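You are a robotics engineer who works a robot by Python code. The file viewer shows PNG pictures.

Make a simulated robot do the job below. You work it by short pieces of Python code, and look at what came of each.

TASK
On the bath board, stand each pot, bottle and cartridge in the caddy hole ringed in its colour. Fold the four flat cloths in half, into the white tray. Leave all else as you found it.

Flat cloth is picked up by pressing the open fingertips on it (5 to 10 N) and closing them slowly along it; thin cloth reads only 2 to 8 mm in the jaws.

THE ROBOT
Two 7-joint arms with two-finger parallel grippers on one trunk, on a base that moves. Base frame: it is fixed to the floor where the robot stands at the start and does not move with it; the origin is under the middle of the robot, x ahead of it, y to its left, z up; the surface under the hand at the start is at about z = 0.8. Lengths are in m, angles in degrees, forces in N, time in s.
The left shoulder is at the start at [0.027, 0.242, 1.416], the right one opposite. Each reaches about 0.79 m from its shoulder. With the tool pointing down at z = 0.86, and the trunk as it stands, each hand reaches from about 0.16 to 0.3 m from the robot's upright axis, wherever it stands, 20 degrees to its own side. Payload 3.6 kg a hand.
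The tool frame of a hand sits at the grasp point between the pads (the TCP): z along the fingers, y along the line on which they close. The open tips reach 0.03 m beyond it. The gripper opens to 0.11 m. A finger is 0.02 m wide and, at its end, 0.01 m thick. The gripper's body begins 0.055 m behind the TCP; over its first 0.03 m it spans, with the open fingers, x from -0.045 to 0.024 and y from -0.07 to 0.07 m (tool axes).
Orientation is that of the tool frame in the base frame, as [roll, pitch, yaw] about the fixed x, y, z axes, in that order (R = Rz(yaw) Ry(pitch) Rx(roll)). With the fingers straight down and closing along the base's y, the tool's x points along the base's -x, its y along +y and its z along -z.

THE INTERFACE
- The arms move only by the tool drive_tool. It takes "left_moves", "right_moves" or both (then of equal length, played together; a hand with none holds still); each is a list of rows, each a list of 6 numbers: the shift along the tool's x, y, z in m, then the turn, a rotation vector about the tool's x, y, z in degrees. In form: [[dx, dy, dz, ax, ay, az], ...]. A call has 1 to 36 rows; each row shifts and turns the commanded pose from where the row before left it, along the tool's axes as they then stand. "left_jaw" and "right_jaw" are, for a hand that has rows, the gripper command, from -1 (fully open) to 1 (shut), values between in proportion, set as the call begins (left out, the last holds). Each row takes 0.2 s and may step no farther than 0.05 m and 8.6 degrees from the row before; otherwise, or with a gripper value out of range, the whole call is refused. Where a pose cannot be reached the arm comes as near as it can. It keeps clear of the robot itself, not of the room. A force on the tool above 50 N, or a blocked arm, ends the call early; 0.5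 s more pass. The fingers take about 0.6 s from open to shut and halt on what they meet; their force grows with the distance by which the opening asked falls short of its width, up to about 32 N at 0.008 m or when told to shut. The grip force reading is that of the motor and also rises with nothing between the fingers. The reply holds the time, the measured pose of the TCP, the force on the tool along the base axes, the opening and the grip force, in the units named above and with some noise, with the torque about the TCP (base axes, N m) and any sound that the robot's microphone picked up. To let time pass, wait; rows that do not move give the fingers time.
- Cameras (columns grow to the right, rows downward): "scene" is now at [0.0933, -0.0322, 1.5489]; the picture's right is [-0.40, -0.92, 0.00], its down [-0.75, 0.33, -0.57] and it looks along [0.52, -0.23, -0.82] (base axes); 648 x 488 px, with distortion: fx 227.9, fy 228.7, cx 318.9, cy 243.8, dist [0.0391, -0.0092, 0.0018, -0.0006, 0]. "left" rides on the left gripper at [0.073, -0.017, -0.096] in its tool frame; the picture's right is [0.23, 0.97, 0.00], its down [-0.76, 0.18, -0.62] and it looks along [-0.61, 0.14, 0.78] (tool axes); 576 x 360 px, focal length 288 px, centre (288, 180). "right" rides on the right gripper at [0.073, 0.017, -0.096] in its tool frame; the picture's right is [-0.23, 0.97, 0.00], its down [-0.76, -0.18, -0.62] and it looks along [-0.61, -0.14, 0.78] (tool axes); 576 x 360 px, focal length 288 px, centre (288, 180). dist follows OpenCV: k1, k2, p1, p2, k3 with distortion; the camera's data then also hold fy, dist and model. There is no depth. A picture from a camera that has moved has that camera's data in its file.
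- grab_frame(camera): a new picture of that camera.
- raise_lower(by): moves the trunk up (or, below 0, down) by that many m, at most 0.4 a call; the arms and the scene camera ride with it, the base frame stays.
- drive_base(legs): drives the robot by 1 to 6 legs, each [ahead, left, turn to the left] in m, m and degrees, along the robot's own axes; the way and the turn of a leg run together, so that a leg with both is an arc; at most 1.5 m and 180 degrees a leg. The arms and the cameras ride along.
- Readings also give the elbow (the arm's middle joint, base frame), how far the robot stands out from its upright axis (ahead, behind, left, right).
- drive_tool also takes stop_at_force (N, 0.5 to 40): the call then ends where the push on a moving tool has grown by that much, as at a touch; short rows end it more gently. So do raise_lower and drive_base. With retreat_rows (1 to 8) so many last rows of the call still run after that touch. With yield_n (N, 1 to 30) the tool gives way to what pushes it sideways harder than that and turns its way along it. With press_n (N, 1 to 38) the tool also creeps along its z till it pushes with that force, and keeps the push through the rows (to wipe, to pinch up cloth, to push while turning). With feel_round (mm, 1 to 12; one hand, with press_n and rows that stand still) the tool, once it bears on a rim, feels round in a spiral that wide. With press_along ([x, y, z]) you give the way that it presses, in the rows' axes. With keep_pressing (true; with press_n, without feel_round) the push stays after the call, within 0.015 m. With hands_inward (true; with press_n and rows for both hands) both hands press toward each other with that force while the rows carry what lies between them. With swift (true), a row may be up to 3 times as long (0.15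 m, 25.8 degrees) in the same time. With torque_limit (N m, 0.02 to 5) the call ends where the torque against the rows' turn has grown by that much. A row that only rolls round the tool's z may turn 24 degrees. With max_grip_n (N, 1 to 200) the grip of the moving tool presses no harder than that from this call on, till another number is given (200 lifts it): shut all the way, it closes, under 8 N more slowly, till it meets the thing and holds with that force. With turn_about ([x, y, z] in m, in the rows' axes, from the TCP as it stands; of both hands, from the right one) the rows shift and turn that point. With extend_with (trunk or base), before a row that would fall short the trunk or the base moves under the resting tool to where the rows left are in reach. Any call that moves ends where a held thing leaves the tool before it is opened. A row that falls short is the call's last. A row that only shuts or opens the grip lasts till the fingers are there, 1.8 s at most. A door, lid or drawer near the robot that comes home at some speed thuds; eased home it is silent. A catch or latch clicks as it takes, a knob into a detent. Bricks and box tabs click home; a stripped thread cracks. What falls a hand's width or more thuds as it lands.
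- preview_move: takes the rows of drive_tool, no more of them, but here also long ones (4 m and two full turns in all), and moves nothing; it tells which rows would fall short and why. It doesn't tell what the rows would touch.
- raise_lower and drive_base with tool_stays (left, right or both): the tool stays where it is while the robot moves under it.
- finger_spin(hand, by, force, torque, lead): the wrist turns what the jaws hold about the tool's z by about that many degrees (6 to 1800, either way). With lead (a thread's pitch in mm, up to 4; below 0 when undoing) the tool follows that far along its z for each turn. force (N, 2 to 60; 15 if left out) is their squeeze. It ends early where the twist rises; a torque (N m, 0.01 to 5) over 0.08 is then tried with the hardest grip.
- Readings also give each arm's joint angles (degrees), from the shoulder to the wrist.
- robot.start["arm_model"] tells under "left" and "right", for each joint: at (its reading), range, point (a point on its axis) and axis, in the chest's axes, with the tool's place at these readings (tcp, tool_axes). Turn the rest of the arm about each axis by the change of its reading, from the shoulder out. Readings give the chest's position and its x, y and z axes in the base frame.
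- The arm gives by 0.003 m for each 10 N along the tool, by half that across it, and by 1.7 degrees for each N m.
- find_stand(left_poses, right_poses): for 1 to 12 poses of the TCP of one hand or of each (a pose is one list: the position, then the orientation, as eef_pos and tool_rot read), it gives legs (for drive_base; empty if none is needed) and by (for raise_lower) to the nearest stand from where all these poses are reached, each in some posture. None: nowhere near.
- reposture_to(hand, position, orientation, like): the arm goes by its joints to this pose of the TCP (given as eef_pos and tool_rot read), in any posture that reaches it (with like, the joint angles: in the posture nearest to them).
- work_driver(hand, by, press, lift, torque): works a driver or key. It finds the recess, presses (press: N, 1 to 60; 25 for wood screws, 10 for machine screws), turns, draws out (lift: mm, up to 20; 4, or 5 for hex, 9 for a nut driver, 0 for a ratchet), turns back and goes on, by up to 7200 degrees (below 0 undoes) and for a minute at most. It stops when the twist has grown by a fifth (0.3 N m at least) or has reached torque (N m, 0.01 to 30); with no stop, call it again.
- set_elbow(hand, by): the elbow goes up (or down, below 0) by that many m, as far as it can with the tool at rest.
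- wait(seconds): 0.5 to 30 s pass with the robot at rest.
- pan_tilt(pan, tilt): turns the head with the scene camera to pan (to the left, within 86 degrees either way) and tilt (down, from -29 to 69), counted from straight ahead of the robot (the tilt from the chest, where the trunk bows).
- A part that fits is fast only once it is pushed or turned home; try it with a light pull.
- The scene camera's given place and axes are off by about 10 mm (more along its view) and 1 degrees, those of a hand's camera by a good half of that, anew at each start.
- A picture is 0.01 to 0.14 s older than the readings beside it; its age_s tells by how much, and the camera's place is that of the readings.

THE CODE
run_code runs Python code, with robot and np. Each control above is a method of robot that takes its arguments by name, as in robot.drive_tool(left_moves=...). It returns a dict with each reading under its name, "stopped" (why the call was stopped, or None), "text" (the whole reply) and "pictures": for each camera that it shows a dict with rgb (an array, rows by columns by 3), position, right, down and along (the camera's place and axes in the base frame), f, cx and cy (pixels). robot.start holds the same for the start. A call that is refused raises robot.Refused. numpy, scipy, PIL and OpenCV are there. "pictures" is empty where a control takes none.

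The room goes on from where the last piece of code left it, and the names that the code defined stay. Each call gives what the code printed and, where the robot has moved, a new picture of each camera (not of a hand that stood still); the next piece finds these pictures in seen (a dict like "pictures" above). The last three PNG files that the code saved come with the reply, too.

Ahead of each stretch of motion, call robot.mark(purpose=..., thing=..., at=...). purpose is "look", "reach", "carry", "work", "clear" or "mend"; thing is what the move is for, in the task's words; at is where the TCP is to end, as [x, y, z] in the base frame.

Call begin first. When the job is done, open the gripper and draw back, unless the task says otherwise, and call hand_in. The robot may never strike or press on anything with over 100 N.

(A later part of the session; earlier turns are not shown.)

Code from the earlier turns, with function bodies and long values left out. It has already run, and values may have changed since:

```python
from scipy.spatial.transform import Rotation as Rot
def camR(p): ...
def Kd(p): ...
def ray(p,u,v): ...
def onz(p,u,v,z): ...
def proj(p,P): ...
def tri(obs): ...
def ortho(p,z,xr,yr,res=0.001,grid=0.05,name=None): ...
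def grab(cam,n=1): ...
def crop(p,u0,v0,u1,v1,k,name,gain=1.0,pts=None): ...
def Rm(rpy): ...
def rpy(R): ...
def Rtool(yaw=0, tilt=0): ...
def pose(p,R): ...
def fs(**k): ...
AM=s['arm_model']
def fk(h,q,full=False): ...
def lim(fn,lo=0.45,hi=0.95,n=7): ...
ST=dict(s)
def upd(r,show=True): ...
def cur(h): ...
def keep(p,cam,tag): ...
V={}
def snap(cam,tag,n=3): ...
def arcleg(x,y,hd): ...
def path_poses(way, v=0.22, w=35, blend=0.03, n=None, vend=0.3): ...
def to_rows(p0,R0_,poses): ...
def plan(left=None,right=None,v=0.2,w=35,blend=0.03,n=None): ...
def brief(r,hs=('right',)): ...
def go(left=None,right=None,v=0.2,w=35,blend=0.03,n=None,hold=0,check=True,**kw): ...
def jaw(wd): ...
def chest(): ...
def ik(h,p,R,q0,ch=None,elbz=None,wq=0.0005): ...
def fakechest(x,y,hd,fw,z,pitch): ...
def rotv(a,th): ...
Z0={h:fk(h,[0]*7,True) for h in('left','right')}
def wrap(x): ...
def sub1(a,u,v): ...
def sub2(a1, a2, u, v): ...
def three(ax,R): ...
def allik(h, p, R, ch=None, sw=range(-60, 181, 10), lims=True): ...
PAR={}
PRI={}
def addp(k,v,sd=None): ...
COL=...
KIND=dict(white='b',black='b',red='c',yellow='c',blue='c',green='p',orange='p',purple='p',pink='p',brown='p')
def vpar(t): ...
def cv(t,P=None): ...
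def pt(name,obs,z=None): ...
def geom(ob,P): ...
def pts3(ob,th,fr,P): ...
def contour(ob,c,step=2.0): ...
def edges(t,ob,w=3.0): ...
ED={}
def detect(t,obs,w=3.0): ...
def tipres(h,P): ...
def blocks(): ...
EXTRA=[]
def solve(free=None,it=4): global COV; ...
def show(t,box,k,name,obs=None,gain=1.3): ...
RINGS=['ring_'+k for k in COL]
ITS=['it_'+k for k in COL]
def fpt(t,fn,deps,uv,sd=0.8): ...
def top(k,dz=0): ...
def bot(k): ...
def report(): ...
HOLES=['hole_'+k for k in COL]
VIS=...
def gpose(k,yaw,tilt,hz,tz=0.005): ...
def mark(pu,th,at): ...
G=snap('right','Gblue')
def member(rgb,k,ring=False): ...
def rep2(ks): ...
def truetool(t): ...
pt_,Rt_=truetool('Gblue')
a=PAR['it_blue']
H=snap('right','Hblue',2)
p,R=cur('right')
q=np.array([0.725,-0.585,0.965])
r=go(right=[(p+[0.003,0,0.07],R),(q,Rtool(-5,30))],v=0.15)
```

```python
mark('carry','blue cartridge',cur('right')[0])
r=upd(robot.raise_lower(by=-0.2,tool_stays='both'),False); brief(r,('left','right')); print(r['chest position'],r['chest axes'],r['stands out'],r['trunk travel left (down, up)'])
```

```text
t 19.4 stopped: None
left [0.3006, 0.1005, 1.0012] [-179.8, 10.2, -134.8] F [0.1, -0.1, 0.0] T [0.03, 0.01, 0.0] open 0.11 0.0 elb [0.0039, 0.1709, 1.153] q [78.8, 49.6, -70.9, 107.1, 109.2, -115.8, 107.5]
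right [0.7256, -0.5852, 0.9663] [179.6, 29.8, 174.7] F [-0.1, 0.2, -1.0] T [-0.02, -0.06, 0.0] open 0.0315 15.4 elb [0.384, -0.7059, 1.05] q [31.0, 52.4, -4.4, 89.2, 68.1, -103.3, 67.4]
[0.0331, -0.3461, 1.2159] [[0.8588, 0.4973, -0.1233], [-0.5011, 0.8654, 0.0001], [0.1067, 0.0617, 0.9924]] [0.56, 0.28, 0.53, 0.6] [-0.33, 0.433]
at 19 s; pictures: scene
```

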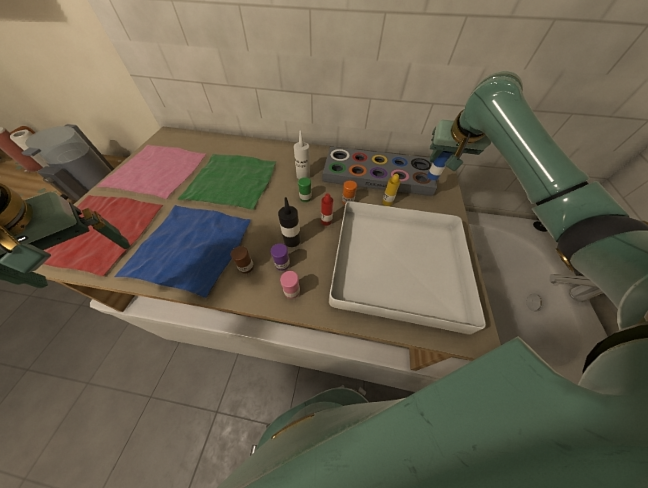

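```python
S4=snap('scene','S4',5)
TR=[(0,0.0092,1.1),(-0.2,0.048,7.1)]
r=upd(robot.raise_lower(by=-0.16,tool_stays='both'),False); brief(r,('left','right')); print(r['chest position'],r['chest axes'],r['stands out'],r['trunk travel left (down, up)'])
S5=snap('scene','S5',5); C2=snap('right','C2')
```

```text
t 22.4 stopped: None
left [0.3, 0.1002, 1.0008] [-179.9, 9.9, -134.8] F [-0.1, -0.1, -0.1] T [0.02, -0.01, 0.0] open 0.11 0.1 elb [0.0369, 0.2071, 1.0899] q [114.7, 53.7, -73.6, 115.2, 145.0, -135.1, 127.1]
right [0.7253, -0.585, 0.9657] [179.6, 29.7, 174.7] F [0.2, 0.1, -1.0] T [-0.01, -0.04, 0.0] open 0.0315 14.7 elb [0.439, -0.7281, 0.9751] q [48.7, 69.5, -1.5, 102.3, 100.9, -128.7, 86.8]
[0.0836, -0.3168, 1.0582] [[0.8292, 0.4802, -0.286], [-0.5011, 0.8654, 0.0001], [0.2476, 0.1432, 0.9582]] [0.56, 0.28, 0.55, 0.6] [-0.17, 0.593]
at 22 s; pictures: scene
```

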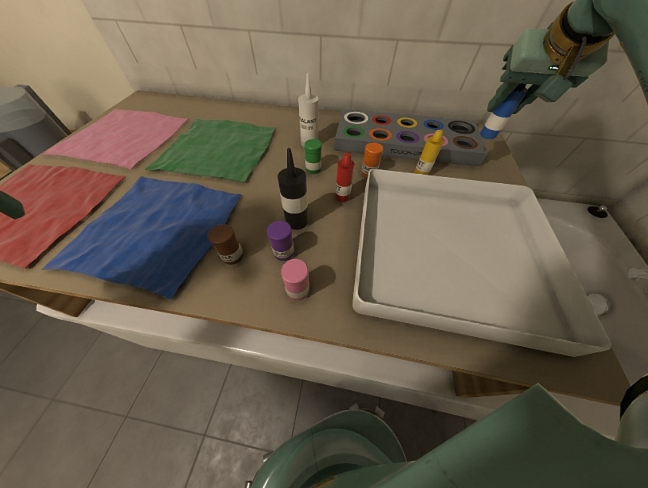

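```python
TR.append((-0.36,0.106,16.6))
VIS['S4']=RINGS+[i for i in ITS if i!='it_blue']
VIS['S5']=RINGS+[i for i in ITS if i!='it_blue']
for t in('C1','C2'): VIS[t]=[a+k for a in('ring_','hole_') for k in('pink','blue','yellow','red','purple','orange')]
for w in(4,2.5,2):
    for t in('S4','S5','C1','C2'): detect(t,VIS[t],w if t[0]!='S' else w*.7)
    print(solve(it=2))
rep2(['cam_right','cam_scene','zb','zc']+RINGS+HOLES+ITS+['v_Gblue','v_C1','v_C2','v_S4','v_S5'])
show('S5',(190,60,520,310),4,'a.png'); show('C2',(180,0,576,260),3,'b.png')
```

```text
624.5155114176673
513.9291586469463
500.75608123310917
cam_right [-0.0009 -0.0019 -0.0057 -0.0016  0.0014  0.016 ] +- [0.0005 0.0007 0.0013 0.002  0.0025 0.0018]
cam_scene [-0.0006  0.0042  0.0245  0.012  -0.0014 -0.0098] +- [0.0018 0.0017 0.0022 0.0019 0.0021 0.0023]
zb [0.8007] +- [0.0016]
zc [0.8342] +- [0.0015]
ring_white [ 0.8929 -0.3081  0.0347] +- [0.002  0.0013 0.0004]
ring_red [ 0.8879 -0.3803  0.0266] +- [0.0018 0.0012 0.0002]
ring_yellow [ 0.8832 -0.4503  0.0272] +- [0.0018 0.0011 0.0002]
ring_blue [ 0.8781 -0.5202  0.0267] +- [0.0018 0.0011 0.0002]
ring_black [ 0.8731 -0.5921  0.0341] +- [0.0019 0.0011 0.0003]
ring_green [ 0.8178 -0.3053  0.03  ] +- [0.0037 0.0027 0.005 ]
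ring_orange [ 0.8128 -0.3747  0.0299] +- [0.0017 0.0011 0.0003]
ring_purple [ 0.808  -0.4451  0.0292] +- [0.0016 0.001  0.0002]
ring_pink [ 0.8032 -0.515   0.0296] +- [0.0016 0.001  0.0001]
ring_brown [ 0.7982 -0.5849  0.0289] +- [0.0017 0.001  0.0003]
hole_white [0.027] +- [0.004]
hole_red [0.0175] +- [0.0002]
hole_yellow [0.018] +- [0.0001]
hole_blue [0.0173] +- [0.0002]
hole_black [0.0269] +- [0.0004]
hole_green [0.0215] +- [0.004]
hole_orange [0.0211] +- [0.0003]
hole_purple [0.02] +- [0.0002]
hole_pink [0.0206] +- [0.0001]
hole_brown [0.022] +- [0.0003]
it_white [ 0.8026 -0.1861  0.0237  0.1128] +- [0.0021 0.0014 0.0006 0.002 ]
it_red [ 0.5992 -0.291   0.0166  0.0861] +- [0.0013 0.001  0.0002 0.0012]
it_yellow [ 0.7044 -0.4775  0.0164  0.0838] +- [0.0014 0.0009 0.0001 0.0009]
it_blue [ 0.672  -0.6662  0.016   0.0862] +- [0.0016 0.0011 0.0002 0.0008]
it_black [ 0.5172 -0.2038  0.0219  0.1108] +- [0.0019 0.0014 0.0008 0.0041]
it_green [ 0.6902 -0.2128  0.0184  0.068 ] +- [0.0018 0.0012 0.0005 0.0012]
it_orange [ 0.6947 -0.3509  0.0185  0.0673] +- [0.0016 0.001  0.0003 0.001 ]
it_purple [ 0.4361 -0.1911  0.0191  0.0672] +- [0.0013 0.0012 0.0002 0.0006]
it_pink [ 0.364  -0.2308  0.0193  0.0678] +- [0.0013 0.0012 0.0001 0.0008]
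it_brown [ 0.4164 -0.0993  0.0191  0.0669] +- [0.0015 0.0015 0.0002 0.0008]
v_Gblue [-0.0005  0.0004 -0.0004 -0.0005  0.002   0.0018] +- [0.001  0.001  0.0011 0.0022 0.002  0.002 ]
v_C1 [-0.0007  0.0006 -0.0003  0.0015  0.0009  0.0006] +- [0.001  0.001  0.001  0.0019 0.0021 0.0019]
v_C2 [-0.0007 -0.0009 -0.0003  0.0015 -0.0019 -0.0012] +- [0.001  0.001  0.001  0.0019 0.0021 0.0019]
v_S4 [-0.0002  0.0002  0.      0.0004  0.0001 -0.0003] +- [0.0008 0.0009 0.0009 0.0012 0.0011 0.001 ]
v_S5 [-0.0002  0.0004 -0.0003  0.0003  0.      0.0001] +- [0.0009 0.0009 0.001  0.0012 0.0011 0.001 ]
at 22 s; pictures: a.png, b.png
```

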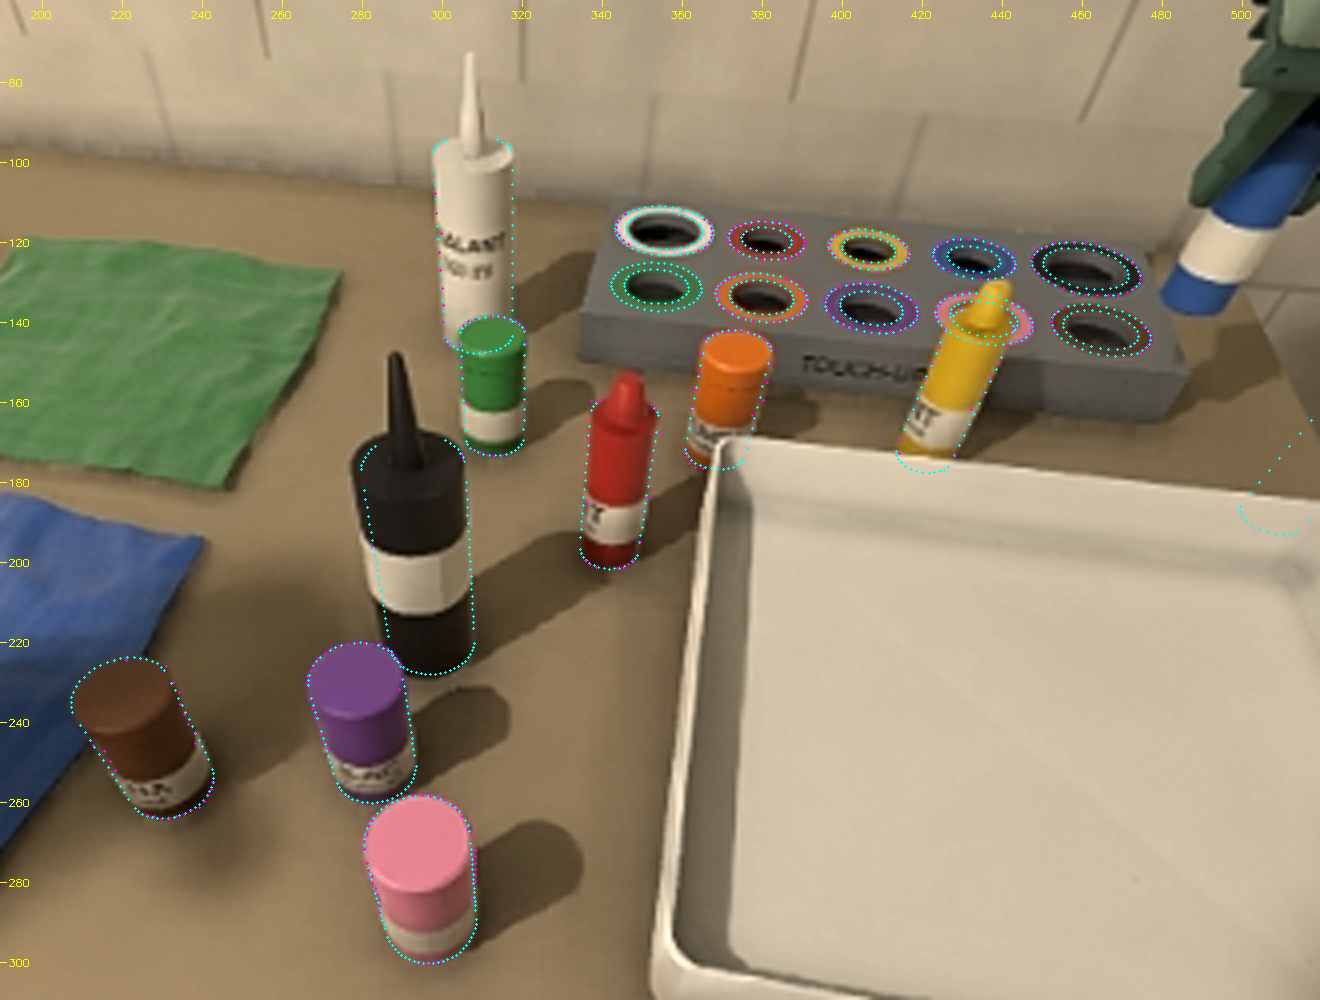

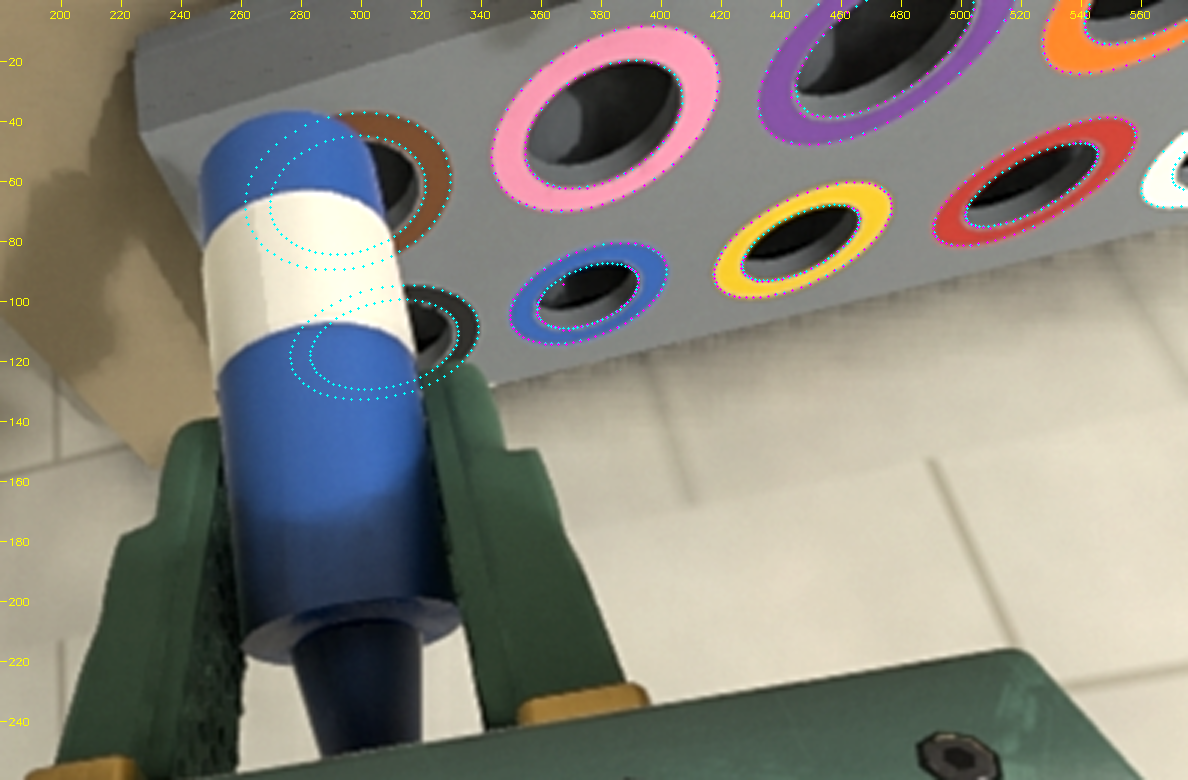

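```python
def member(rgb,k,ring=False):
    g=rgb/np.array([1.0,0.95,0.86]); l=g.mean(-1); ch=(g-l[...,None]); sat=np.linalg.norm(ch,axis=-1)/(l+8)
    if k=='white': return (sat<.14)&(l>(150 if ring else 95))
    if k=='black': return (l<(62 if ring else 45))&(sat<.3)
    c=np.array(COL[k]); c=c-c.mean(); cs=(ch@c)/np.linalg.norm(c)/(np.linalg.norm(ch,axis=-1)+1e-6)
    return (cs>.86)&(sat>dict(brown=.36,yellow=.42,orange=.45,green=.2 if ring else .38).get(k,.2))
# the items of a kind are alike; the holes lie on a grid
def tie():
    for kind,ks in(('b',['white','black']),('c',['red','yellow','blue']),('p',['green','orange','purple','pink','brown'])):
        EXTRA.append((['it_'+k for k in ks],lambda P,ks=ks:(lambda A:((A-A.mean(0))/[.0003,.0008]).ravel())(np.array([P['it_'+k][2:] for k in ks])),1e3))
tie()
PAR['it_black'][:]=[0.5165,-0.202,0.024,0.113]
for w in(3,2):
    for t,o in VIS.items(): detect(t,[x for x in o if 'black' in x or 'green' in x],w if t[0]!='S' else w*.7)
    solve(it=2)
rep2(['it_black','it_white','ring_green','ring_blue','it_blue'])
def inhand(k,tG,tH,hz,showit=None):
    t='I'+tH; V[t]=dict(V[tG]); V[t]['rgb']=V[tH]['rgb']; V[t].pop('f32',None)
    PAR.pop('v_'+t,None); addp('v_'+t,PAR['v_'+tG].copy(),1.); pG,RG=truetool(tG); a=PAR['it_'+k]; base=np.array([a[0],a[1],PAR['zb'][0]])
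    def pri(P):
        p,R=truetool(t); d=RG.T@(p-pG); w=Rot.from_matrix(RG.T@R).as_rotvec()
        return np.r_[d/[.001,.005,.001],w/.02,(R.T@(base+[0,0,hz]-p))[1]/.0008,R[2,1]/.01]
    EXTRA.append((['v_'+t],pri,1e3)); solve(['v_'+t],2)
    for w in(5,3,2): detect(t,['it_'+k],w); solve(['v_'+t],2)
    p,R=truetool(t); e=ED.get((t,'it_'+k))
    if showit: show(t,(180,0,400,260),3,showit,['it_'+k])
    EXTRA.pop(); ED.pop((t,'it_'+k),None); PAR.pop('v_'+t); PRI.pop('v_'+t)
    b=R.T@(base-p); ax=R.T@[0,0,1.]
    print('in hand: base',b,'was',RG.T@(base-pG),'axis turn',np.degrees(Rot.from_matrix(RG.T@R).as_rotvec()).round(1),'n',0 if e is None else len(e['th']))
    return b,ax
def upright(ax,yaw,tilt):
    R=Rtool(yaw,tilt); a=R@ax; c=np.cross(a,[0,0,1.]); return Rot.from_rotvec(c).as_matrix()@R
def holepos(k,dz): a=PAR['ring_'+k]; return np.array([a[0],a[1],PAR['zc'][0]+dz])
b,ax=inhand('blue','Gblue','C2',0.071,'a.png')
R=upright(ax,-5,30); q=holepos('blue',0.008)-R@b; print(q,rpy(R))
mark('carry','blue cartridge',q)
r=go(right=[(q+[0,0,0.04],R),(q,R)],v=0.15)
P1=snap('right','Pblue')
VIS['Pblue']=[a+k for a in('ring_','hole_') for k in('blue','yellow','red','black')]
detect('Pblue',VIS['Pblue'],4); show('Pblue',(60,0,576,200),2,'b.png',RINGS+HOLES)
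```

```text
it_black [ 0.5157 -0.2017  0.0231  0.114 ] +- [0.0014 0.0012 0.0003 0.0012]
it_white [ 0.8022 -0.1858  0.0233  0.1139] +- [0.002  0.0014 0.0004 0.0013]
ring_green [ 0.8184 -0.3051  0.0297] +- [0.0018 0.0012 0.0004]
ring_blue [ 0.8783 -0.5201  0.0267] +- [0.0018 0.0011 0.0002]
it_blue [ 0.673  -0.6665  0.0161  0.0856] +- [0.0016 0.001  0.0002 0.0007]
in hand: base [0.0331 0.0002 0.0661] was [ 0.033  -0.001   0.0661] axis turn [0.1 0.1 0. ] n 51
[ 0.8739 -0.5199  0.9159] [-179.9643   30.0131  175.0179]
t 25.1 stopped: None
right [0.8737, -0.5204, 0.916] [-179.5, 30.3, 175.1] F [0.0, 0.3, -0.9] T [-0.03, -0.04, -0.01] open 0.0315 15.4 elb [0.5169, -0.5841, 0.977] q [81.3, 43.5, -22.0, 55.9, 63.6, -106.1, 55.9]
  > right joints allow a turn about the tool's z of: [170.0, -230.0]
at 25 s; pictures: scene, right, a.png, b.png
```

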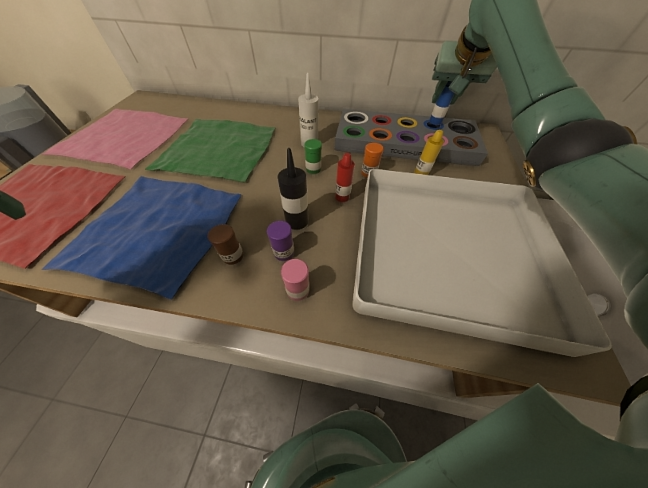

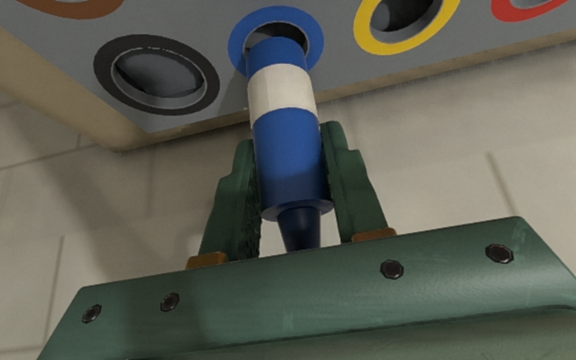

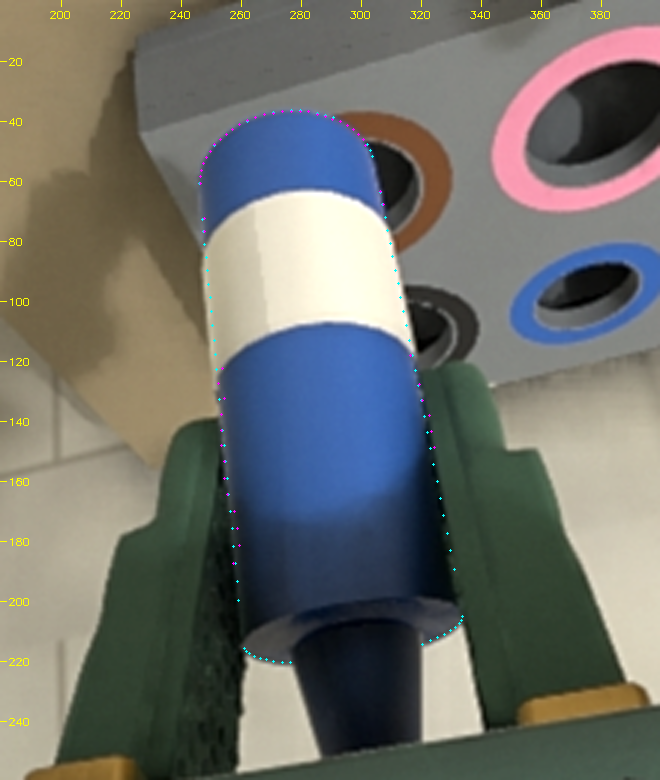

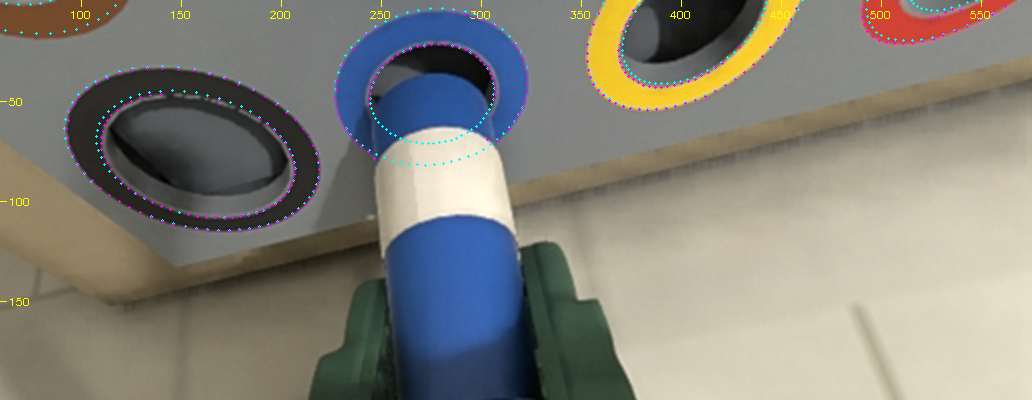

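```python
def lineup(k,t,b,obs,full=True):
    VIS[t]=obs
    for w in(4,2.5,2): detect(t,obs,w); solve(None if (full and w==2) else ['v_'+t],2)
    p,R=truetool(t); e=holepos(k,0)-(p+R@b); print('to hole',e,'view',PAR['v_'+t]); return e
solve(it=2); b,ax=inhand('blue','Gblue','C2',0.071)
e=lineup('blue','Pblue',b,VIS['Pblue']); b,ax=inhand('blue','Gblue','C2',0.071); p,R=truetool('Pblue'); e=holepos('blue',0)-(p+R@b); print(e)
def insert(e,depth,extra=0.004,f=4):
    p,R=cur('right'); z1=-e[2]+depth; ds=[np.array([e[0],e[1],-0.003])]; z=0.003
    while z<z1-0.0045: st=min(0.005,z1-0.003-z); ds.append(np.array([0,0,-st])); z+=st
    while z<z1+extra: ds.append(np.array([0,0,-0.0012])); z+=0.0012
    rows=[[float(x) for x in R.T@d]+[0,0,0] for d in ds]
    r=upd(robot.drive_tool(right_moves=rows,stop_at_force=f),False); brief(r); d=p[2]-r['right_eef_pos'][2]+e[2]
    print('depth in hole',round(d,4)); return d
assert np.hypot(*e[:2])<0.005
mark('carry','blue cartridge',cur('right')[0]+e-[0,0,0.03])
d=insert(e,0.028,0.007)
```

```text
in hand: base [0.0331 0.0003 0.0661] was [ 0.033  -0.001   0.0661] axis turn [ 0.1  0.1 -0. ] n 50
to hole [ 0.0009  0.0008 -0.0087] view [-0.0008 -0.0001  0.0006  0.0002  0.0008  0.0029]
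in hand: base [0.0331 0.0002 0.0661] was [ 0.033  -0.001   0.0661] axis turn [ 0.1  0.1 -0. ] n 51
[ 0.0009  0.0008 -0.0087]
t 27.7 stopped: stopped in row 10 (right hand): the force on the tool changed by as much as was asked; the commanded pose now lies on the row's line, as far along as the tool got
right [0.8746, -0.5192, 0.8837] [-179.5, 30.3, 175.1] F [-0.1, -0.3, 2.1] T [-0.03, -0.01, -0.01] open 0.0315 15.3 elb [0.513, -0.5859, 0.9631] q [77.6, 43.4, -22.3, 55.6, 61.7, -100.9, 54.6]
  > right joints allow a turn about the tool's z of: [170.0, -230.0]
  > stopped in row 10 (right hand): the force on the tool changed by as much as was asked; the commanded pose now lies on the row's line, as far along as the tool got
depth in hole 0.0236
at 28 s; pictures: scene, right
```

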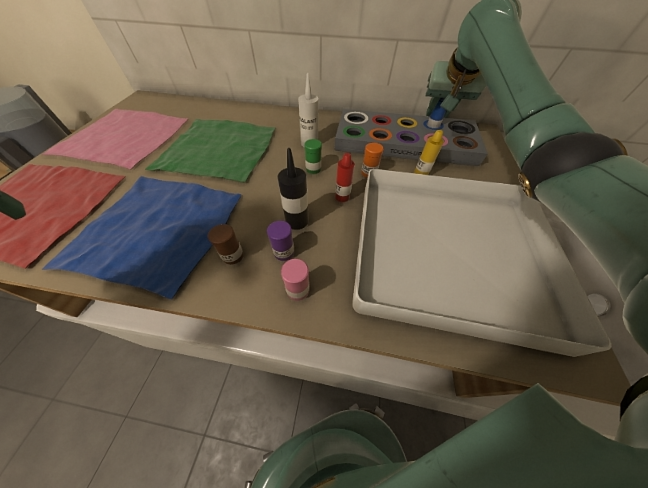

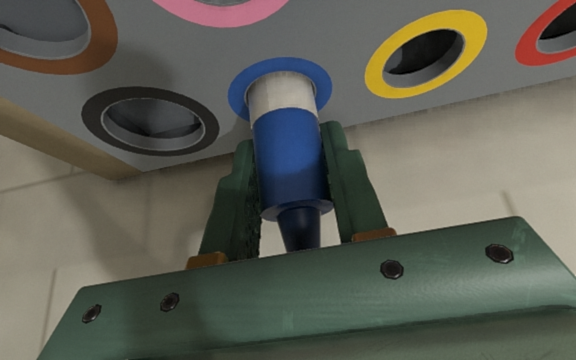

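```python
def fkq(h,q):
    P0,Rt0,pts,ax=Z0[h]; R=np.eye(3);t=np.zeros(3);ps=[];as_=[]
    for i in range(7):
        ps.append(R@pts[i]+t);as_.append(R@ax[i]); Ri=rotv(ax[i],np.radians(q[i])); t=R@(pts[i]-Ri@pts[i])+t; R=R@Ri
    return R@P0+t,R@Rt0,np.array(ps),np.array(as_)
def simq(h,q,poses,ch=None,W=np.ones(7),null=0,qn=None):
    c,C=ch or chest(); q=np.array(q,float); out=[]
    for p,R in poses:
        for it in range(6):
            P,Rt,ps,ax=fkq(h,q); e=np.r_[C.T@(p-c)-P,Rot.from_matrix(C.T@R@Rt.T).as_rotvec()]
            J=np.vstack([np.cross(ax,P-ps).T,ax.T])*W; Ji=J.T@np.linalg.inv(J@J.T+1e-6*np.eye(6))
            q+=np.degrees(W*(Ji@e))
            if null and it<3: q+=null*W*((np.eye(7)-Ji@J)@(qn-q))
        out.append((q.copy(),C@fkq(h,q)[2][3]+c))
    return out
qa=V['C2']['q']; ps=path_poses([V['C2']['tcp'],(V['Pblue']['tcp'][0]+[0,0,.04],V['Pblue']['tcp'][1]),V['Pblue']['tcp']],0.15)
print(simq('right',qa,ps)[-1],V['Pblue']['q'])
ps=path_poses([V['R2']['tcp'],V['Gblue']['tcp']],0.15)
print(simq('right',V['R2']['q'],ps,V['R2']['chest'])[-1],V['Gblue']['q'])
ps=path_poses([V['L1']['tcp'],(np.array([.3,.1,1.]),Rtool(45,10))],0.15)
print(simq('left',V['L1']['q'],ps,V['R2']['chest'])[-1],[53.7, 37.6, -73.6, 80.4, 78.7, -86.0, 83.7])
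pg,Rg=gpose('yellow',0,30,0.071); p,R=cur('right')
ps=path_poses([(p,R),(p+[-0.04,0,0.085],R),(pg+[-0.03,0,0.085],Rg),(pg,Rg)],0.15)
for q,e in simq('right',ST['right_joint angles'],ps): print(q.round(0),e.round(3))
```

```text
(array([  81.1048,   43.0354,  -21.1347,   55.5813,   62.8005, -106.1473,   55.4582]), array([ 0.5176, -0.5815,  0.9761])) [81.3, 43.5, -22.0, 55.9, 63.6, -106.1, 55.9]
(array([ 20.945 ,  38.0914, -17.086 ,  40.448 ,  42.6449, -39.7419,  37.9337]), array([ 0.3281, -0.669 ,  1.1897])) [20.7, 37.9, -16.3, 40.8, 42.2, -40.1, 37.8]
(array([ 53.4762,  37.3958, -73.4781,  80.2343,  78.5015, -86.0783,  83.69  ]), array([-0.0016,  0.1066,  1.2611])) [53.7, 37.6, -73.6, 80.4, 78.7, -86.0, 83.7]
[  77.   44.  -22.   58.   63. -104.   56.] [ 0.512 -0.589  0.964]
[  78.   45.  -20.   62.   66. -110.   60.] [ 0.512 -0.594  0.966]
[  78.   46.  -19.   67.   70. -117.   64.] [ 0.512 -0.598  0.97 ]
[  78.   47.  -18.   72.   75. -124.   69.] [ 0.51  -0.603  0.971]
[  75.   48.  -16.   80.   81. -131.   77.] [ 0.505 -0.614  0.963]
[  70.   50.  -14.   88.   88. -137.   85.] [ 0.496 -0.629  0.953]
[  66.   53.  -14.   96.   95. -141.   93.] [ 0.488 -0.644  0.949]
[  64.   56.  -15.  104.  101. -143.  100.] [ 0.479 -0.661  0.951]
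[  62.   60.  -16.  111.  107. -143.  106.] [ 0.472 -0.678  0.957]
[  59.   61.  -16.  115.  107. -142.  108.] [ 0.465 -0.686  0.954]
[  53.   59.  -13.  115.  101. -139.  105.] [ 0.459 -0.683  0.936]
[  48.   55.   -9.  113.   94. -136.   99.] [ 0.452 -0.673  0.912]
[  46.   52.   -8.  112.   88. -133.   95.] [ 0.447 -0.668  0.897]
[  45.   51.   -7.  111.   86. -131.   92.] [ 0.444 -0.665  0.891]
at 28 s; pictures: none, as the robot has not moved
```

```python
c5=cv('S5')
for k,uv in(('black',(288.7,147.5)),('white',(307.2,72.5)),('red',(346.8,153)),('yellow',(438.5,130.5))):
    a=PAR['it_'+k]; zs=np.arange(0.85,1.0,.001); e=np.linalg.norm(proj(c5,np.c_[zs*0+a[0],zs*0+a[1],zs])-uv,axis=1); print(k,'tip h',zs[e.argmin()]-PAR['zb'][0],e.min())
# name: pick yaw, place yaw, tilt, grip height, tz
JOB=dict(yellow=(0,0,30,.071,.005),red=(15,5,35,.071,.005),black=(25,-4,33,.097,.012),white=(22,14,43,.097,.008),orange=(10,5,22,.054,.013),green=(20,10,26,.054,.013),purple=(25,0,15,.054,.013),pink=(25,-2,15,.054,.013),brown=(30,-4,15,.054,.013))
def simrun(q,p,R,jobs):
    L=np.array(AM['right']['range'])
    for k in jobs:
        y0,y1,t,hz,tz=JOB[k]; pg,Rg=gpose(k,y0,t,hz,tz); Rp=Rtool(y1,t); pp=holepos(k,-0.024+hz)-Rp[:,2]*tz
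        for nm,way in(('reach',[(p,R),(p+[-0.04,0,0.085],R),(pg+[-0.02,0,0.085],Rg),(pg,Rg)]),('carry',[(pg,Rg),(pg+[0,0,.11],Rg),(pp+[0,0,.10],Rp),(pp,Rp)])):
            o=simq('right',q,path_poses(way,0.15)); Q=np.array([x[0] for x in o]); E=np.array([x[1] for x in o]); q=Q[-1]
            m=np.minimum(Q-L[:,0],L[:,1]-Q).min(0)
            print(k,nm,'minmargin',m.min().round(0),'j',m.argmin()+1,'q4min',Q[:,3].min().round(0),'q2max',Q[:,1].max().round(0),'elb min',E[E[:,2].argmin()].round(2),'end',q.round(0))
        p,R=pp,Rp
p,R=cur('right')
for sw in (80,95):
    d,o=allik('right',p,R,sw=(sw,)); a,q,m,el=[x for x in o if x[1][5]<0 and x[1][1]<90][0]; print('SW',sw,el)
    simrun(q,p,R,list(JOB))
```

```text
black tip h 0.16371525111244767 0.7006707848340946
white tip h 0.16271525111244767 0.5034537105658018
red tip h 0.10871525111244762 0.0972907544661704
yellow tip h 0.10571525111244762 1.0711735481946938
SW 80 [ 0.5141 -0.6243  1.0305]
yellow reach minmargin 30.0 j 4 q4min 58.0 q2max 77.0 elb min [ 0.51 -0.63  1.03] end [ 96.  77. -80. 111.  88. -93.  95.]
yellow carry minmargin 33.0 j 4 q4min 48.0 q2max 77.0 elb min [ 0.53 -0.58  1.03] end [ 99.  46. -72.  50.  86. -83.  58.]
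red reach minmargin 18.0 j 4 q4min 52.0 q2max 60.0 elb min [ 0.52 -0.61  1.02] end [  97.   52.  -84.  124.   85. -109.  121.]
red carry minmargin 20.0 j 4 q4min 48.0 q2max 53.0 elb min [ 0.53 -0.54  1.02] end [ 97.  40. -70.  49.  78. -78.  58.]
black reach minmargin 19.0 j 4 q4min 52.0 q2max 51.0 elb min [ 0.53 -0.55  1.02] end [ 105.   35.  -85.  124.   98. -118.  132.]
black carry minmargin 20.0 j 4 q4min 57.0 q2max 68.0 elb min [ 0.49 -0.67  1.03] end [ 95.  65. -65.  60.  87. -84.  53.]
white reach minmargin 52.0 j 2 q4min 62.0 q2max 69.0 elb min [ 0.53 -0.48  1.01] end [ 96.  29. -72.  66.  68. -79.  69.]
white carry minmargin 44.0 j 4 q4min 46.0 q2max 34.0 elb min [ 0.53 -0.48  1.01] end [ 98.  34. -68.  50.  71. -71.  53.]
orange reach minmargin 40.0 j 4 q4min 52.0 q2max 57.0 elb min [ 0.51 -0.63  1.01] end [  92.   56.  -73.  101.   97. -105.   96.]
orange carry minmargin 43.0 j 4 q4min 65.0 q2max 56.0 elb min [ 0.53 -0.58  1.01] end [  95.   46.  -68.   66.   92. -100.   74.]
green reach minmargin 49.0 j 6 q4min 68.0 q2max 49.0 elb min [ 0.53 -0.52  1.  ] end [  93.   35.  -72.   88.   88. -103.   91.]
green carry minmargin 49.0 j 6 q4min 59.0 q2max 37.0 elb min [ 0.53 -0.52  1.  ] end [ 95.  37. -67.  61.  86. -95.  70.]
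purple reach minmargin 22.0 j 4 q4min 63.0 q2max 43.0 elb min [ 0.53 -0.53  1.01] end [ 102.   26.  -86.  121.  113. -118.  139.]
purple carry minmargin 23.0 j 4 q4min 62.0 q2max 54.0 elb min [ 0.52 -0.61  1.02] end [  94.   51.  -64.   64.  100. -107.   73.]
pink reach minmargin 8.0 j 4 q4min 66.0 q2max 61.0 elb min [ 0.52 -0.61  1.02] end [ 106.   23.  -90.  136.  117. -120.  158.]
pink carry minmargin 8.0 j 4 q4min 66.0 q2max 65.0 elb min [ 0.5  -0.65  1.01] end [  90.   60.  -60.   68.  102. -107.   70.]
brown reach minmargin 28.0 j 4 q4min 70.0 q2max 66.0 elb min [ 0.5  -0.38  1.01] end [  98.   10.  -82.  103.  111. -123.  133.]
brown carry minmargin 30.0 j 4 q4min 66.0 q2max 67.0 elb min [ 0.48 -0.69  1.02] end [  85.   67.  -56.   68.  103. -106.   64.]
SW 95 [ 0.5144 -0.6256  1.06  ]
yellow reach minmargin 30.0 j 4 q4min 58.0 q2max 78.0 elb min [ 0.46 -0.72  1.06] end [ 116.   77. -104.  111.   88.  -87.   95.]
yellow carry minmargin 33.0 j 4 q4min 48.0 q2max 77.0 elb min [ 0.53 -0.58  1.06] end [109.  47. -95.  50.  97. -74.  58.]
red reach minmargin 18.0 j 4 q4min 52.0 q2max 60.0 elb min [ 0.53 -0.59  1.06] end [ 116.   51. -105.  124.   84.  -96.  122.]
red carry minmargin 20.0 j 4 q4min 48.0 q2max 54.0 elb min [ 0.53 -0.55  1.05] end [107.  41. -94.  49.  90. -69.  59.]
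black reach minmargin 19.0 j 4 q4min 52.0 q2max 52.0 elb min [ 0.53 -0.55  1.06] end [ 121.   34. -103.  124.   95. -100.  130.]
black carry minmargin 20.0 j 4 q4min 57.0 q2max 69.0 elb min [ 0.49 -0.68  1.07] end [113.  66. -95.  60.  96. -74.  53.]
white reach minmargin 47.0 j 1 q4min 62.0 q2max 71.0 elb min [ 0.53 -0.49  1.06] end [108.  30. -95.  66.  78. -67.  73.]
white carry minmargin 44.0 j 4 q4min 46.0 q2max 36.0 elb min [ 0.53 -0.52  1.06] end [107.  36. -92.  50.  83. -62.  55.]
orange reach minmargin 40.0 j 4 q4min 52.0 q2max 57.0 elb min [ 0.53 -0.52  1.06] end [ 113.   57. -100.  101.   99.  -90.   94.]
orange carry minmargin 43.0 j 4 q4min 65.0 q2max 57.0 elb min [ 0.53 -0.58  1.06] end [110.  47. -96.  66. 102. -86.  72.]
green reach minmargin 49.0 j 3 q4min 68.0 q2max 51.0 elb min [ 0.53 -0.52  1.06] end [110.  36. -98.  88.  94. -86.  91.]
green carry minmargin 49.0 j 3 q4min 59.0 q2max 38.0 elb min [ 0.53 -0.53  1.06] end [108.  38. -94.  61.  97. -82.  70.]
purple reach minmargin 22.0 j 4 q4min 63.0 q2max 45.0 elb min [ 0.53 -0.54  1.06] end [ 119.   25. -104.  121.  110.  -96.  131.]
purple carry minmargin 23.0 j 4 q4min 62.0 q2max 55.0 elb min [ 0.52 -0.61  1.06] end [111.  53. -96.  64. 111. -93.  70.]
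pink reach minmargin 8.0 j 4 q4min 66.0 q2max 62.0 elb min [ 0.52 -0.62  1.07] end [ 123.   21. -105.  136.  111.  -97.  149.]
pink carry minmargin 8.0 j 4 q4min 66.0 q2max 67.0 elb min [ 0.5  -0.66  1.06] end [111.  62. -96.  68. 111. -92.  66.]
brown reach minmargin 28.0 j 4 q4min 70.0 q2max 67.0 elb min [ 0.5  -0.66  1.07] end [ 116.    9. -100.  103.  111.  -97.  125.]
brown carry minmargin 30.0 j 4 q4min 66.0 q2max 70.0 elb min [ 0.48 -0.69  1.06] end [111.  70. -95.  68. 111. -92.  61.]
at 28 s; pictures: none, as the robot has not moved
```

```python
p,R=cur('right')
mark('clear','blue cartridge',p)
r=upd(robot.drive_tool(right_moves=[[0]*6],right_jaw=jaw(0.056)),False); brief(r)
assert r['right_opening']>0.05
r=upd(robot.set_elbow(hand='right',by=0.09),False); brief(r)
k='yellow'; y0,y1,t,hz,tz=JOB[k]; pg,Rg=gpose(k,y0,t,hz,tz); p,R=cur('right')
mark('reach','yellow cartridge',pg)
r=go(right=[(p+[-0.035,0,0.085],R),(pg+[-0.01,0,0.09],Rg),(pg,Rg)],v=0.2,blend=0.04)
def atgrasp(k,hz,rings=()):
    t='G'+k; snap('right',t); VIS[t]=['it_'+k]+list(rings)
    for w in(5,3,2): detect(t,VIS[t],w); solve(['v_'+t,'it_'+k] if w>2 else None,2)
    p,R=truetool(t); a=PAR['it_'+k]; o=R.T@(np.array([a[0],a[1],PAR['zb'][0]+hz])-p); print('axis in tool',o,'view',PAR['v_'+t],a); return o
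o=atgrasp(k,hz,[a+c for a in('ring_','hole_') for c in('brown','orange')]); show('Gyellow',(0,0,576,280),2,'a.png',VIS['Gyellow'])
```

```text
t 28.3 stopped: None
right [0.8748, -0.5193, 0.8833] [-179.4, 30.3, 175.1] F [0.3, 0.3, 0.0] T [-0.04, -0.01, -0.01] open 0.0555 0.1 elb [0.513, -0.5859, 0.9631] q [77.6, 43.4, -22.3, 55.5, 61.7, -100.9, 54.6]
  > right joints allow a turn about the tool's z of: [170.0, -230.0]
t 30.1 stopped: None
right [0.8748, -0.5199, 0.883] [-179.6, 30.3, 174.9] F [0.2, -0.1, -0.1] T [0.0, -0.03, 0.02] open 0.0555 0.0 elb [0.514, -0.627, 1.046] q [104.4, 56.1, -86.7, 55.7, 91.5, -78.1, 60.9]
t 32.6 stopped: None
right [0.7021, -0.4781, 0.8762] [-179.9, 30.0, -179.8] F [-0.1, 0.2, -0.2] T [-0.03, -0.07, -0.02] open 0.0555 0.1 elb [0.4548, -0.725, 1.05] q [105.2, 77.0, -90.5, 111.1, 88.2, -90.6, 94.7]
  > right joints allow a turn about the tool's z of: [70.0, -260.0]
axis in tool [0.0001 0.0009 0.0072] view [-0.0008 -0.0003  0.001  -0.0002 -0.0008  0.0008] [ 0.7049 -0.4774  0.0163  0.0852]
at 33 s; pictures: scene, right, a.png
```

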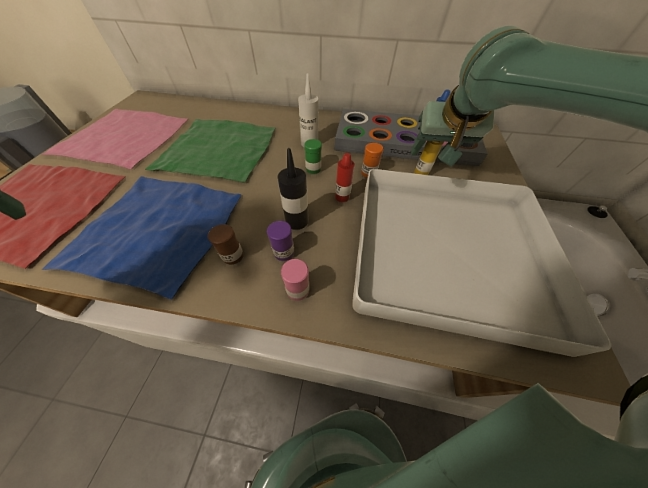

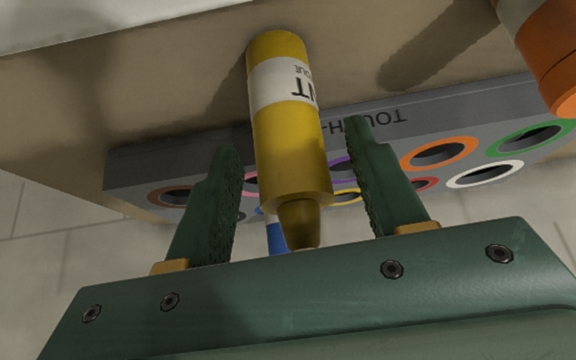

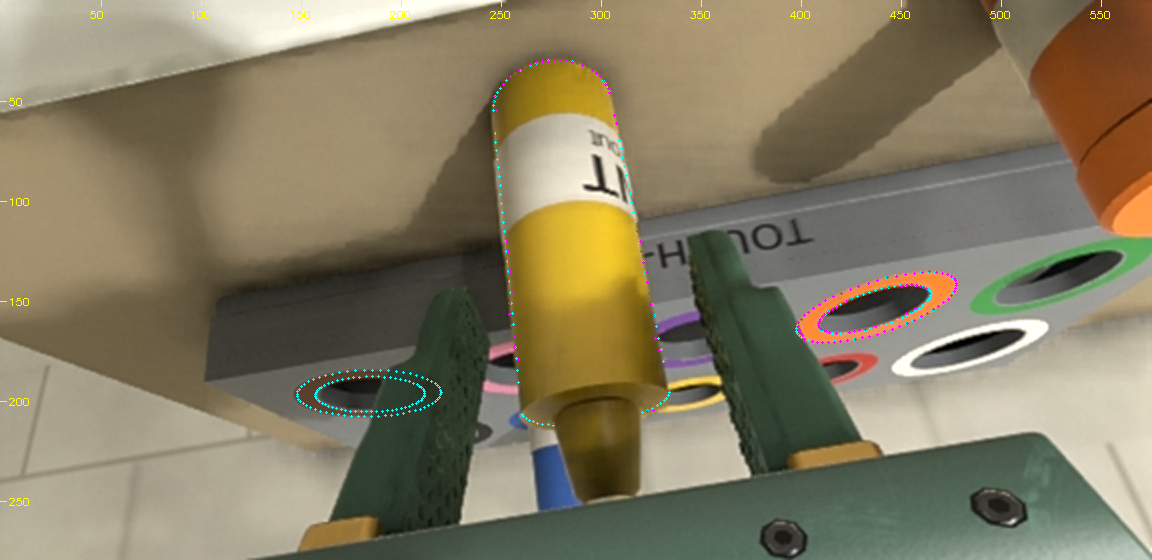

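```python
NAME={k:k+' '+dict(b='bottle',c='cartridge',p='pot')[KIND[k]] for k in COL}
NAME.update(white='white cartridge',black='black cartridge',red='red bottle',yellow='yellow bottle',blue='blue bottle')
def grip(k,f=15):
    mark('reach',NAME[k],cur('right')[0])
    r=upd(robot.drive_tool(right_moves=[[0]*6],right_jaw=1,max_grip_n=f),False); brief(r)
    assert abs(r['right_opening']-2*PAR['it_'+k][2])<0.004
    snap('right','H'+k,2); return inhand(k,'G'+k,'H'+k,JOB[k][3])
def carry(k,b,ax,zclear=0.865,via=(),v=0.18):
    p,R=cur('right'); Rp=upright(ax,JOB[k][1],JOB[k][2]); q=holepos(k,0.008)-Rp@b-BIAS
    up=zclear-PAR['zb'][0]; mark('carry',NAME[k],q)
    way=[(p+[0,0,up],R)]+[(np.array([x,y,p[2]+up]),Rp) for x,y in via]+[(np.array([q[0],q[1],p[2]+up]),Rp),(q,Rp)]
    go(right=way,v=v,blend=0.025); snap('right','P'+k)
def aim(k,obs):
    t='P'+k; VIS[t]=obs
    for w in(5,2.5,2): detect(t,obs,w); solve(None if w==2 else ['v_'+t],2)
    b,ax=inhand(k,'G'+k,t,JOB[k][3]); p,R=truetool(t); e=holepos(k,0)-(p+R@b); print('to hole',e,'view',PAR['v_'+t],'lean',np.degrees((R@ax)[:2]).round(1)); return e
def put(k,e):
    assert np.hypot(*e[:2])<0.005
    mark('carry',NAME[k],cur('right')[0]+e-[0,0,0.024]); return insert(e,0.024,0.006,3)
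def RH(*ks): return [a+c for a in('ring_','hole_') for c in ks]
BIAS=np.array([-0.0008,-0.0004,0.0005])
k='yellow'; b,ax=grip(k); carry(k,b,ax)
e=aim(k,RH('yellow','red','blue')); show('P'+k,(60,0,576,200),2,'a.png',RINGS+HOLES)
d=put(k,e)
```

```text
t 34.3 stopped: None
right [0.7018, -0.4783, 0.8763] [179.9, 29.8, -179.9] F [0.2, -0.3, 2.1] T [-0.02, 0.11, -0.01] open 0.0317 15.4 elb [0.4548, -0.725, 1.05] q [105.0, 77.1, -90.4, 111.0, 88.4, -90.4, 94.5]
  > right joints allow a turn about the tool's z of: [70.0, -260.0]
in hand: base [0.0354 0.     0.0689] was [0.0356 0.001  0.0687] axis turn [-0.3 -0.   0.2] n 49
t 36.7 stopped: None
right [0.8805, -0.45, 0.9182] [-180.0, 30.3, -179.9] F [0.0, 0.0, -0.8] T [-0.01, -0.04, 0.0] open 0.0316 14.4 elb [0.527, -0.5822, 1.058] q [107.0, 47.3, -83.5, 50.2, 92.9, -82.9, 58.7]
  > right joints allow a turn about the tool's z of: [110.0, -230.0]
in hand: base [ 0.0357 -0.0001  0.0689] was [0.0356 0.001  0.0688] axis turn [-0.3 -0.2  0.2] n 32
to hole [-0.0004 -0.0007 -0.0077] view [-0.0001  0.0004  0.0007 -0.001   0.0003  0.0016] lean [-0.1  0.3]
t 39.9 stopped: stopped in row 13 (right hand): the force on the tool changed by as much as was asked; the commanded pose now lies on the row's line, as far along as the tool got
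right [0.8802, -0.4502, 0.8863] [-180.0, 30.3, -179.9] F [-0.1, 0.2, -0.4] T [-0.01, -0.05, -0.01] open 0.0316 14.7 elb [0.5271, -0.584, 1.047] q [104.9, 47.9, -86.5, 51.1, 92.1, -77.8, 58.7]
  > right joints allow a turn about the tool's z of: [110.0, -230.0]
  > stopped in row 13 (right hand): the force on the tool changed by as much as was asked; the commanded pose now lies on the row's line, as far along as the tool got
depth in hole 0.0242
at 40 s; pictures: scene, right, a.png
```

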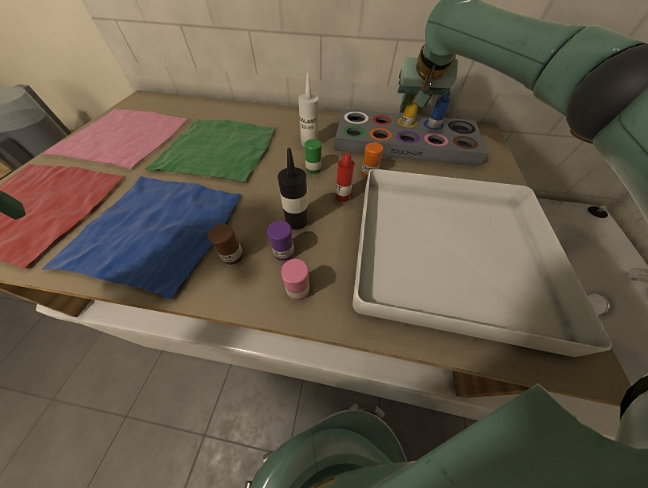

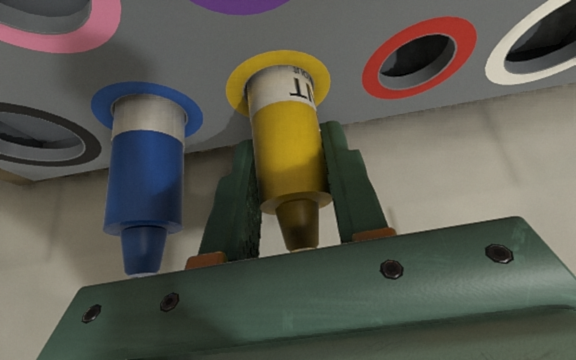

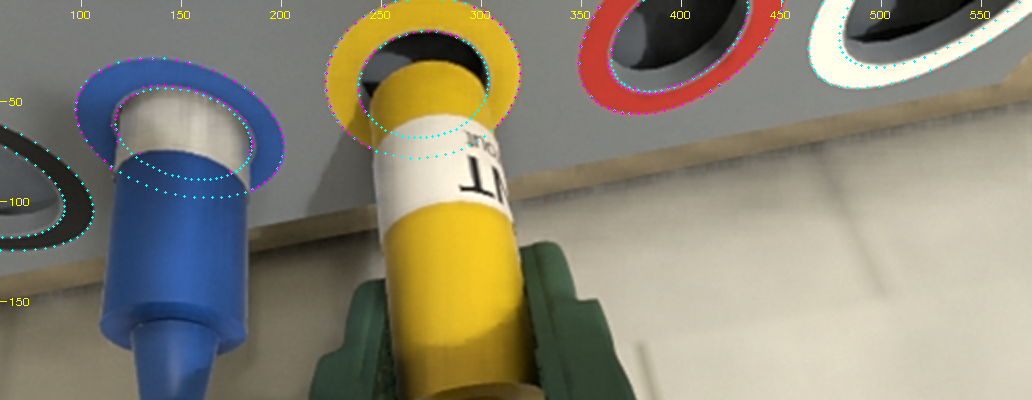

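```python
def letgo(k,wd):
    mark('clear',NAME[k],cur('right')[0])
    r=upd(robot.drive_tool(right_moves=[[0]*6],right_jaw=jaw(wd)),False); brief(r); assert r['right_opening']>wd-0.004
def reach(k,zt,back=0.035,via=(),wd=None,v=0.22):
    y0,y1,t,hz,tz=JOB[k]; pg,Rg=gpose(k,y0,t,hz,tz); pg=pg-BIAS; p,R=cur('right'); mark('reach',NAME[k],pg)
    way=[(np.array([p[0]-back,p[1],min(zt,p[2]+0.09)]),R)]+list(via)+[(np.array([pg[0],pg[1],zt]),Rg),(pg,Rg)]
    kw={} if wd is None else dict(right_jaw=jaw(wd))
    return go(right=way,v=v,blend=0.035,**kw)
BIAS=np.array([-0.0005,0,0.0007])
letgo('yellow',0.064)
k='black'; reach(k,1.015,via=[([0.66,-0.32,1.015],Rtool(14,32))])
o=atgrasp(k,JOB[k][3]); show('G'+k,(0,0,576,280),2,'a.png',VIS['G'+k])
```

```text
t 40.4 stopped: None
right [0.8809, -0.45, 0.8864] [180.0, 30.2, -179.9] F [-0.2, 0.2, -0.2] T [-0.02, -0.07, -0.01] open 0.0636 0.2 elb [0.5271, -0.5831, 1.0472] q [104.9, 47.6, -86.4, 50.6, 92.2, -77.8, 58.4]
  > right joints allow a turn about the tool's z of: [110.0, -230.0]
t 44.0 stopped: None
right [0.5092, -0.2044, 0.906] [179.6, 33.3, -155.3] F [0.1, 0.4, -0.4] T [-0.04, -0.08, -0.06] open 0.0636 0.1 elb [0.531, -0.5129, 1.0949] q [115.8, 34.4, -97.6, 124.7, 95.1, -105.5, 130.9]
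  > right joints allow a turn about the tool's z of: [40.0, -300.0]
axis in tool [-0.0012 -0.0003  0.0117] view [0. 0. 0. 0. 0. 0.] [ 0.516  -0.2015  0.0231  0.1141]
at 44 s; pictures: scene, right, a.png
```

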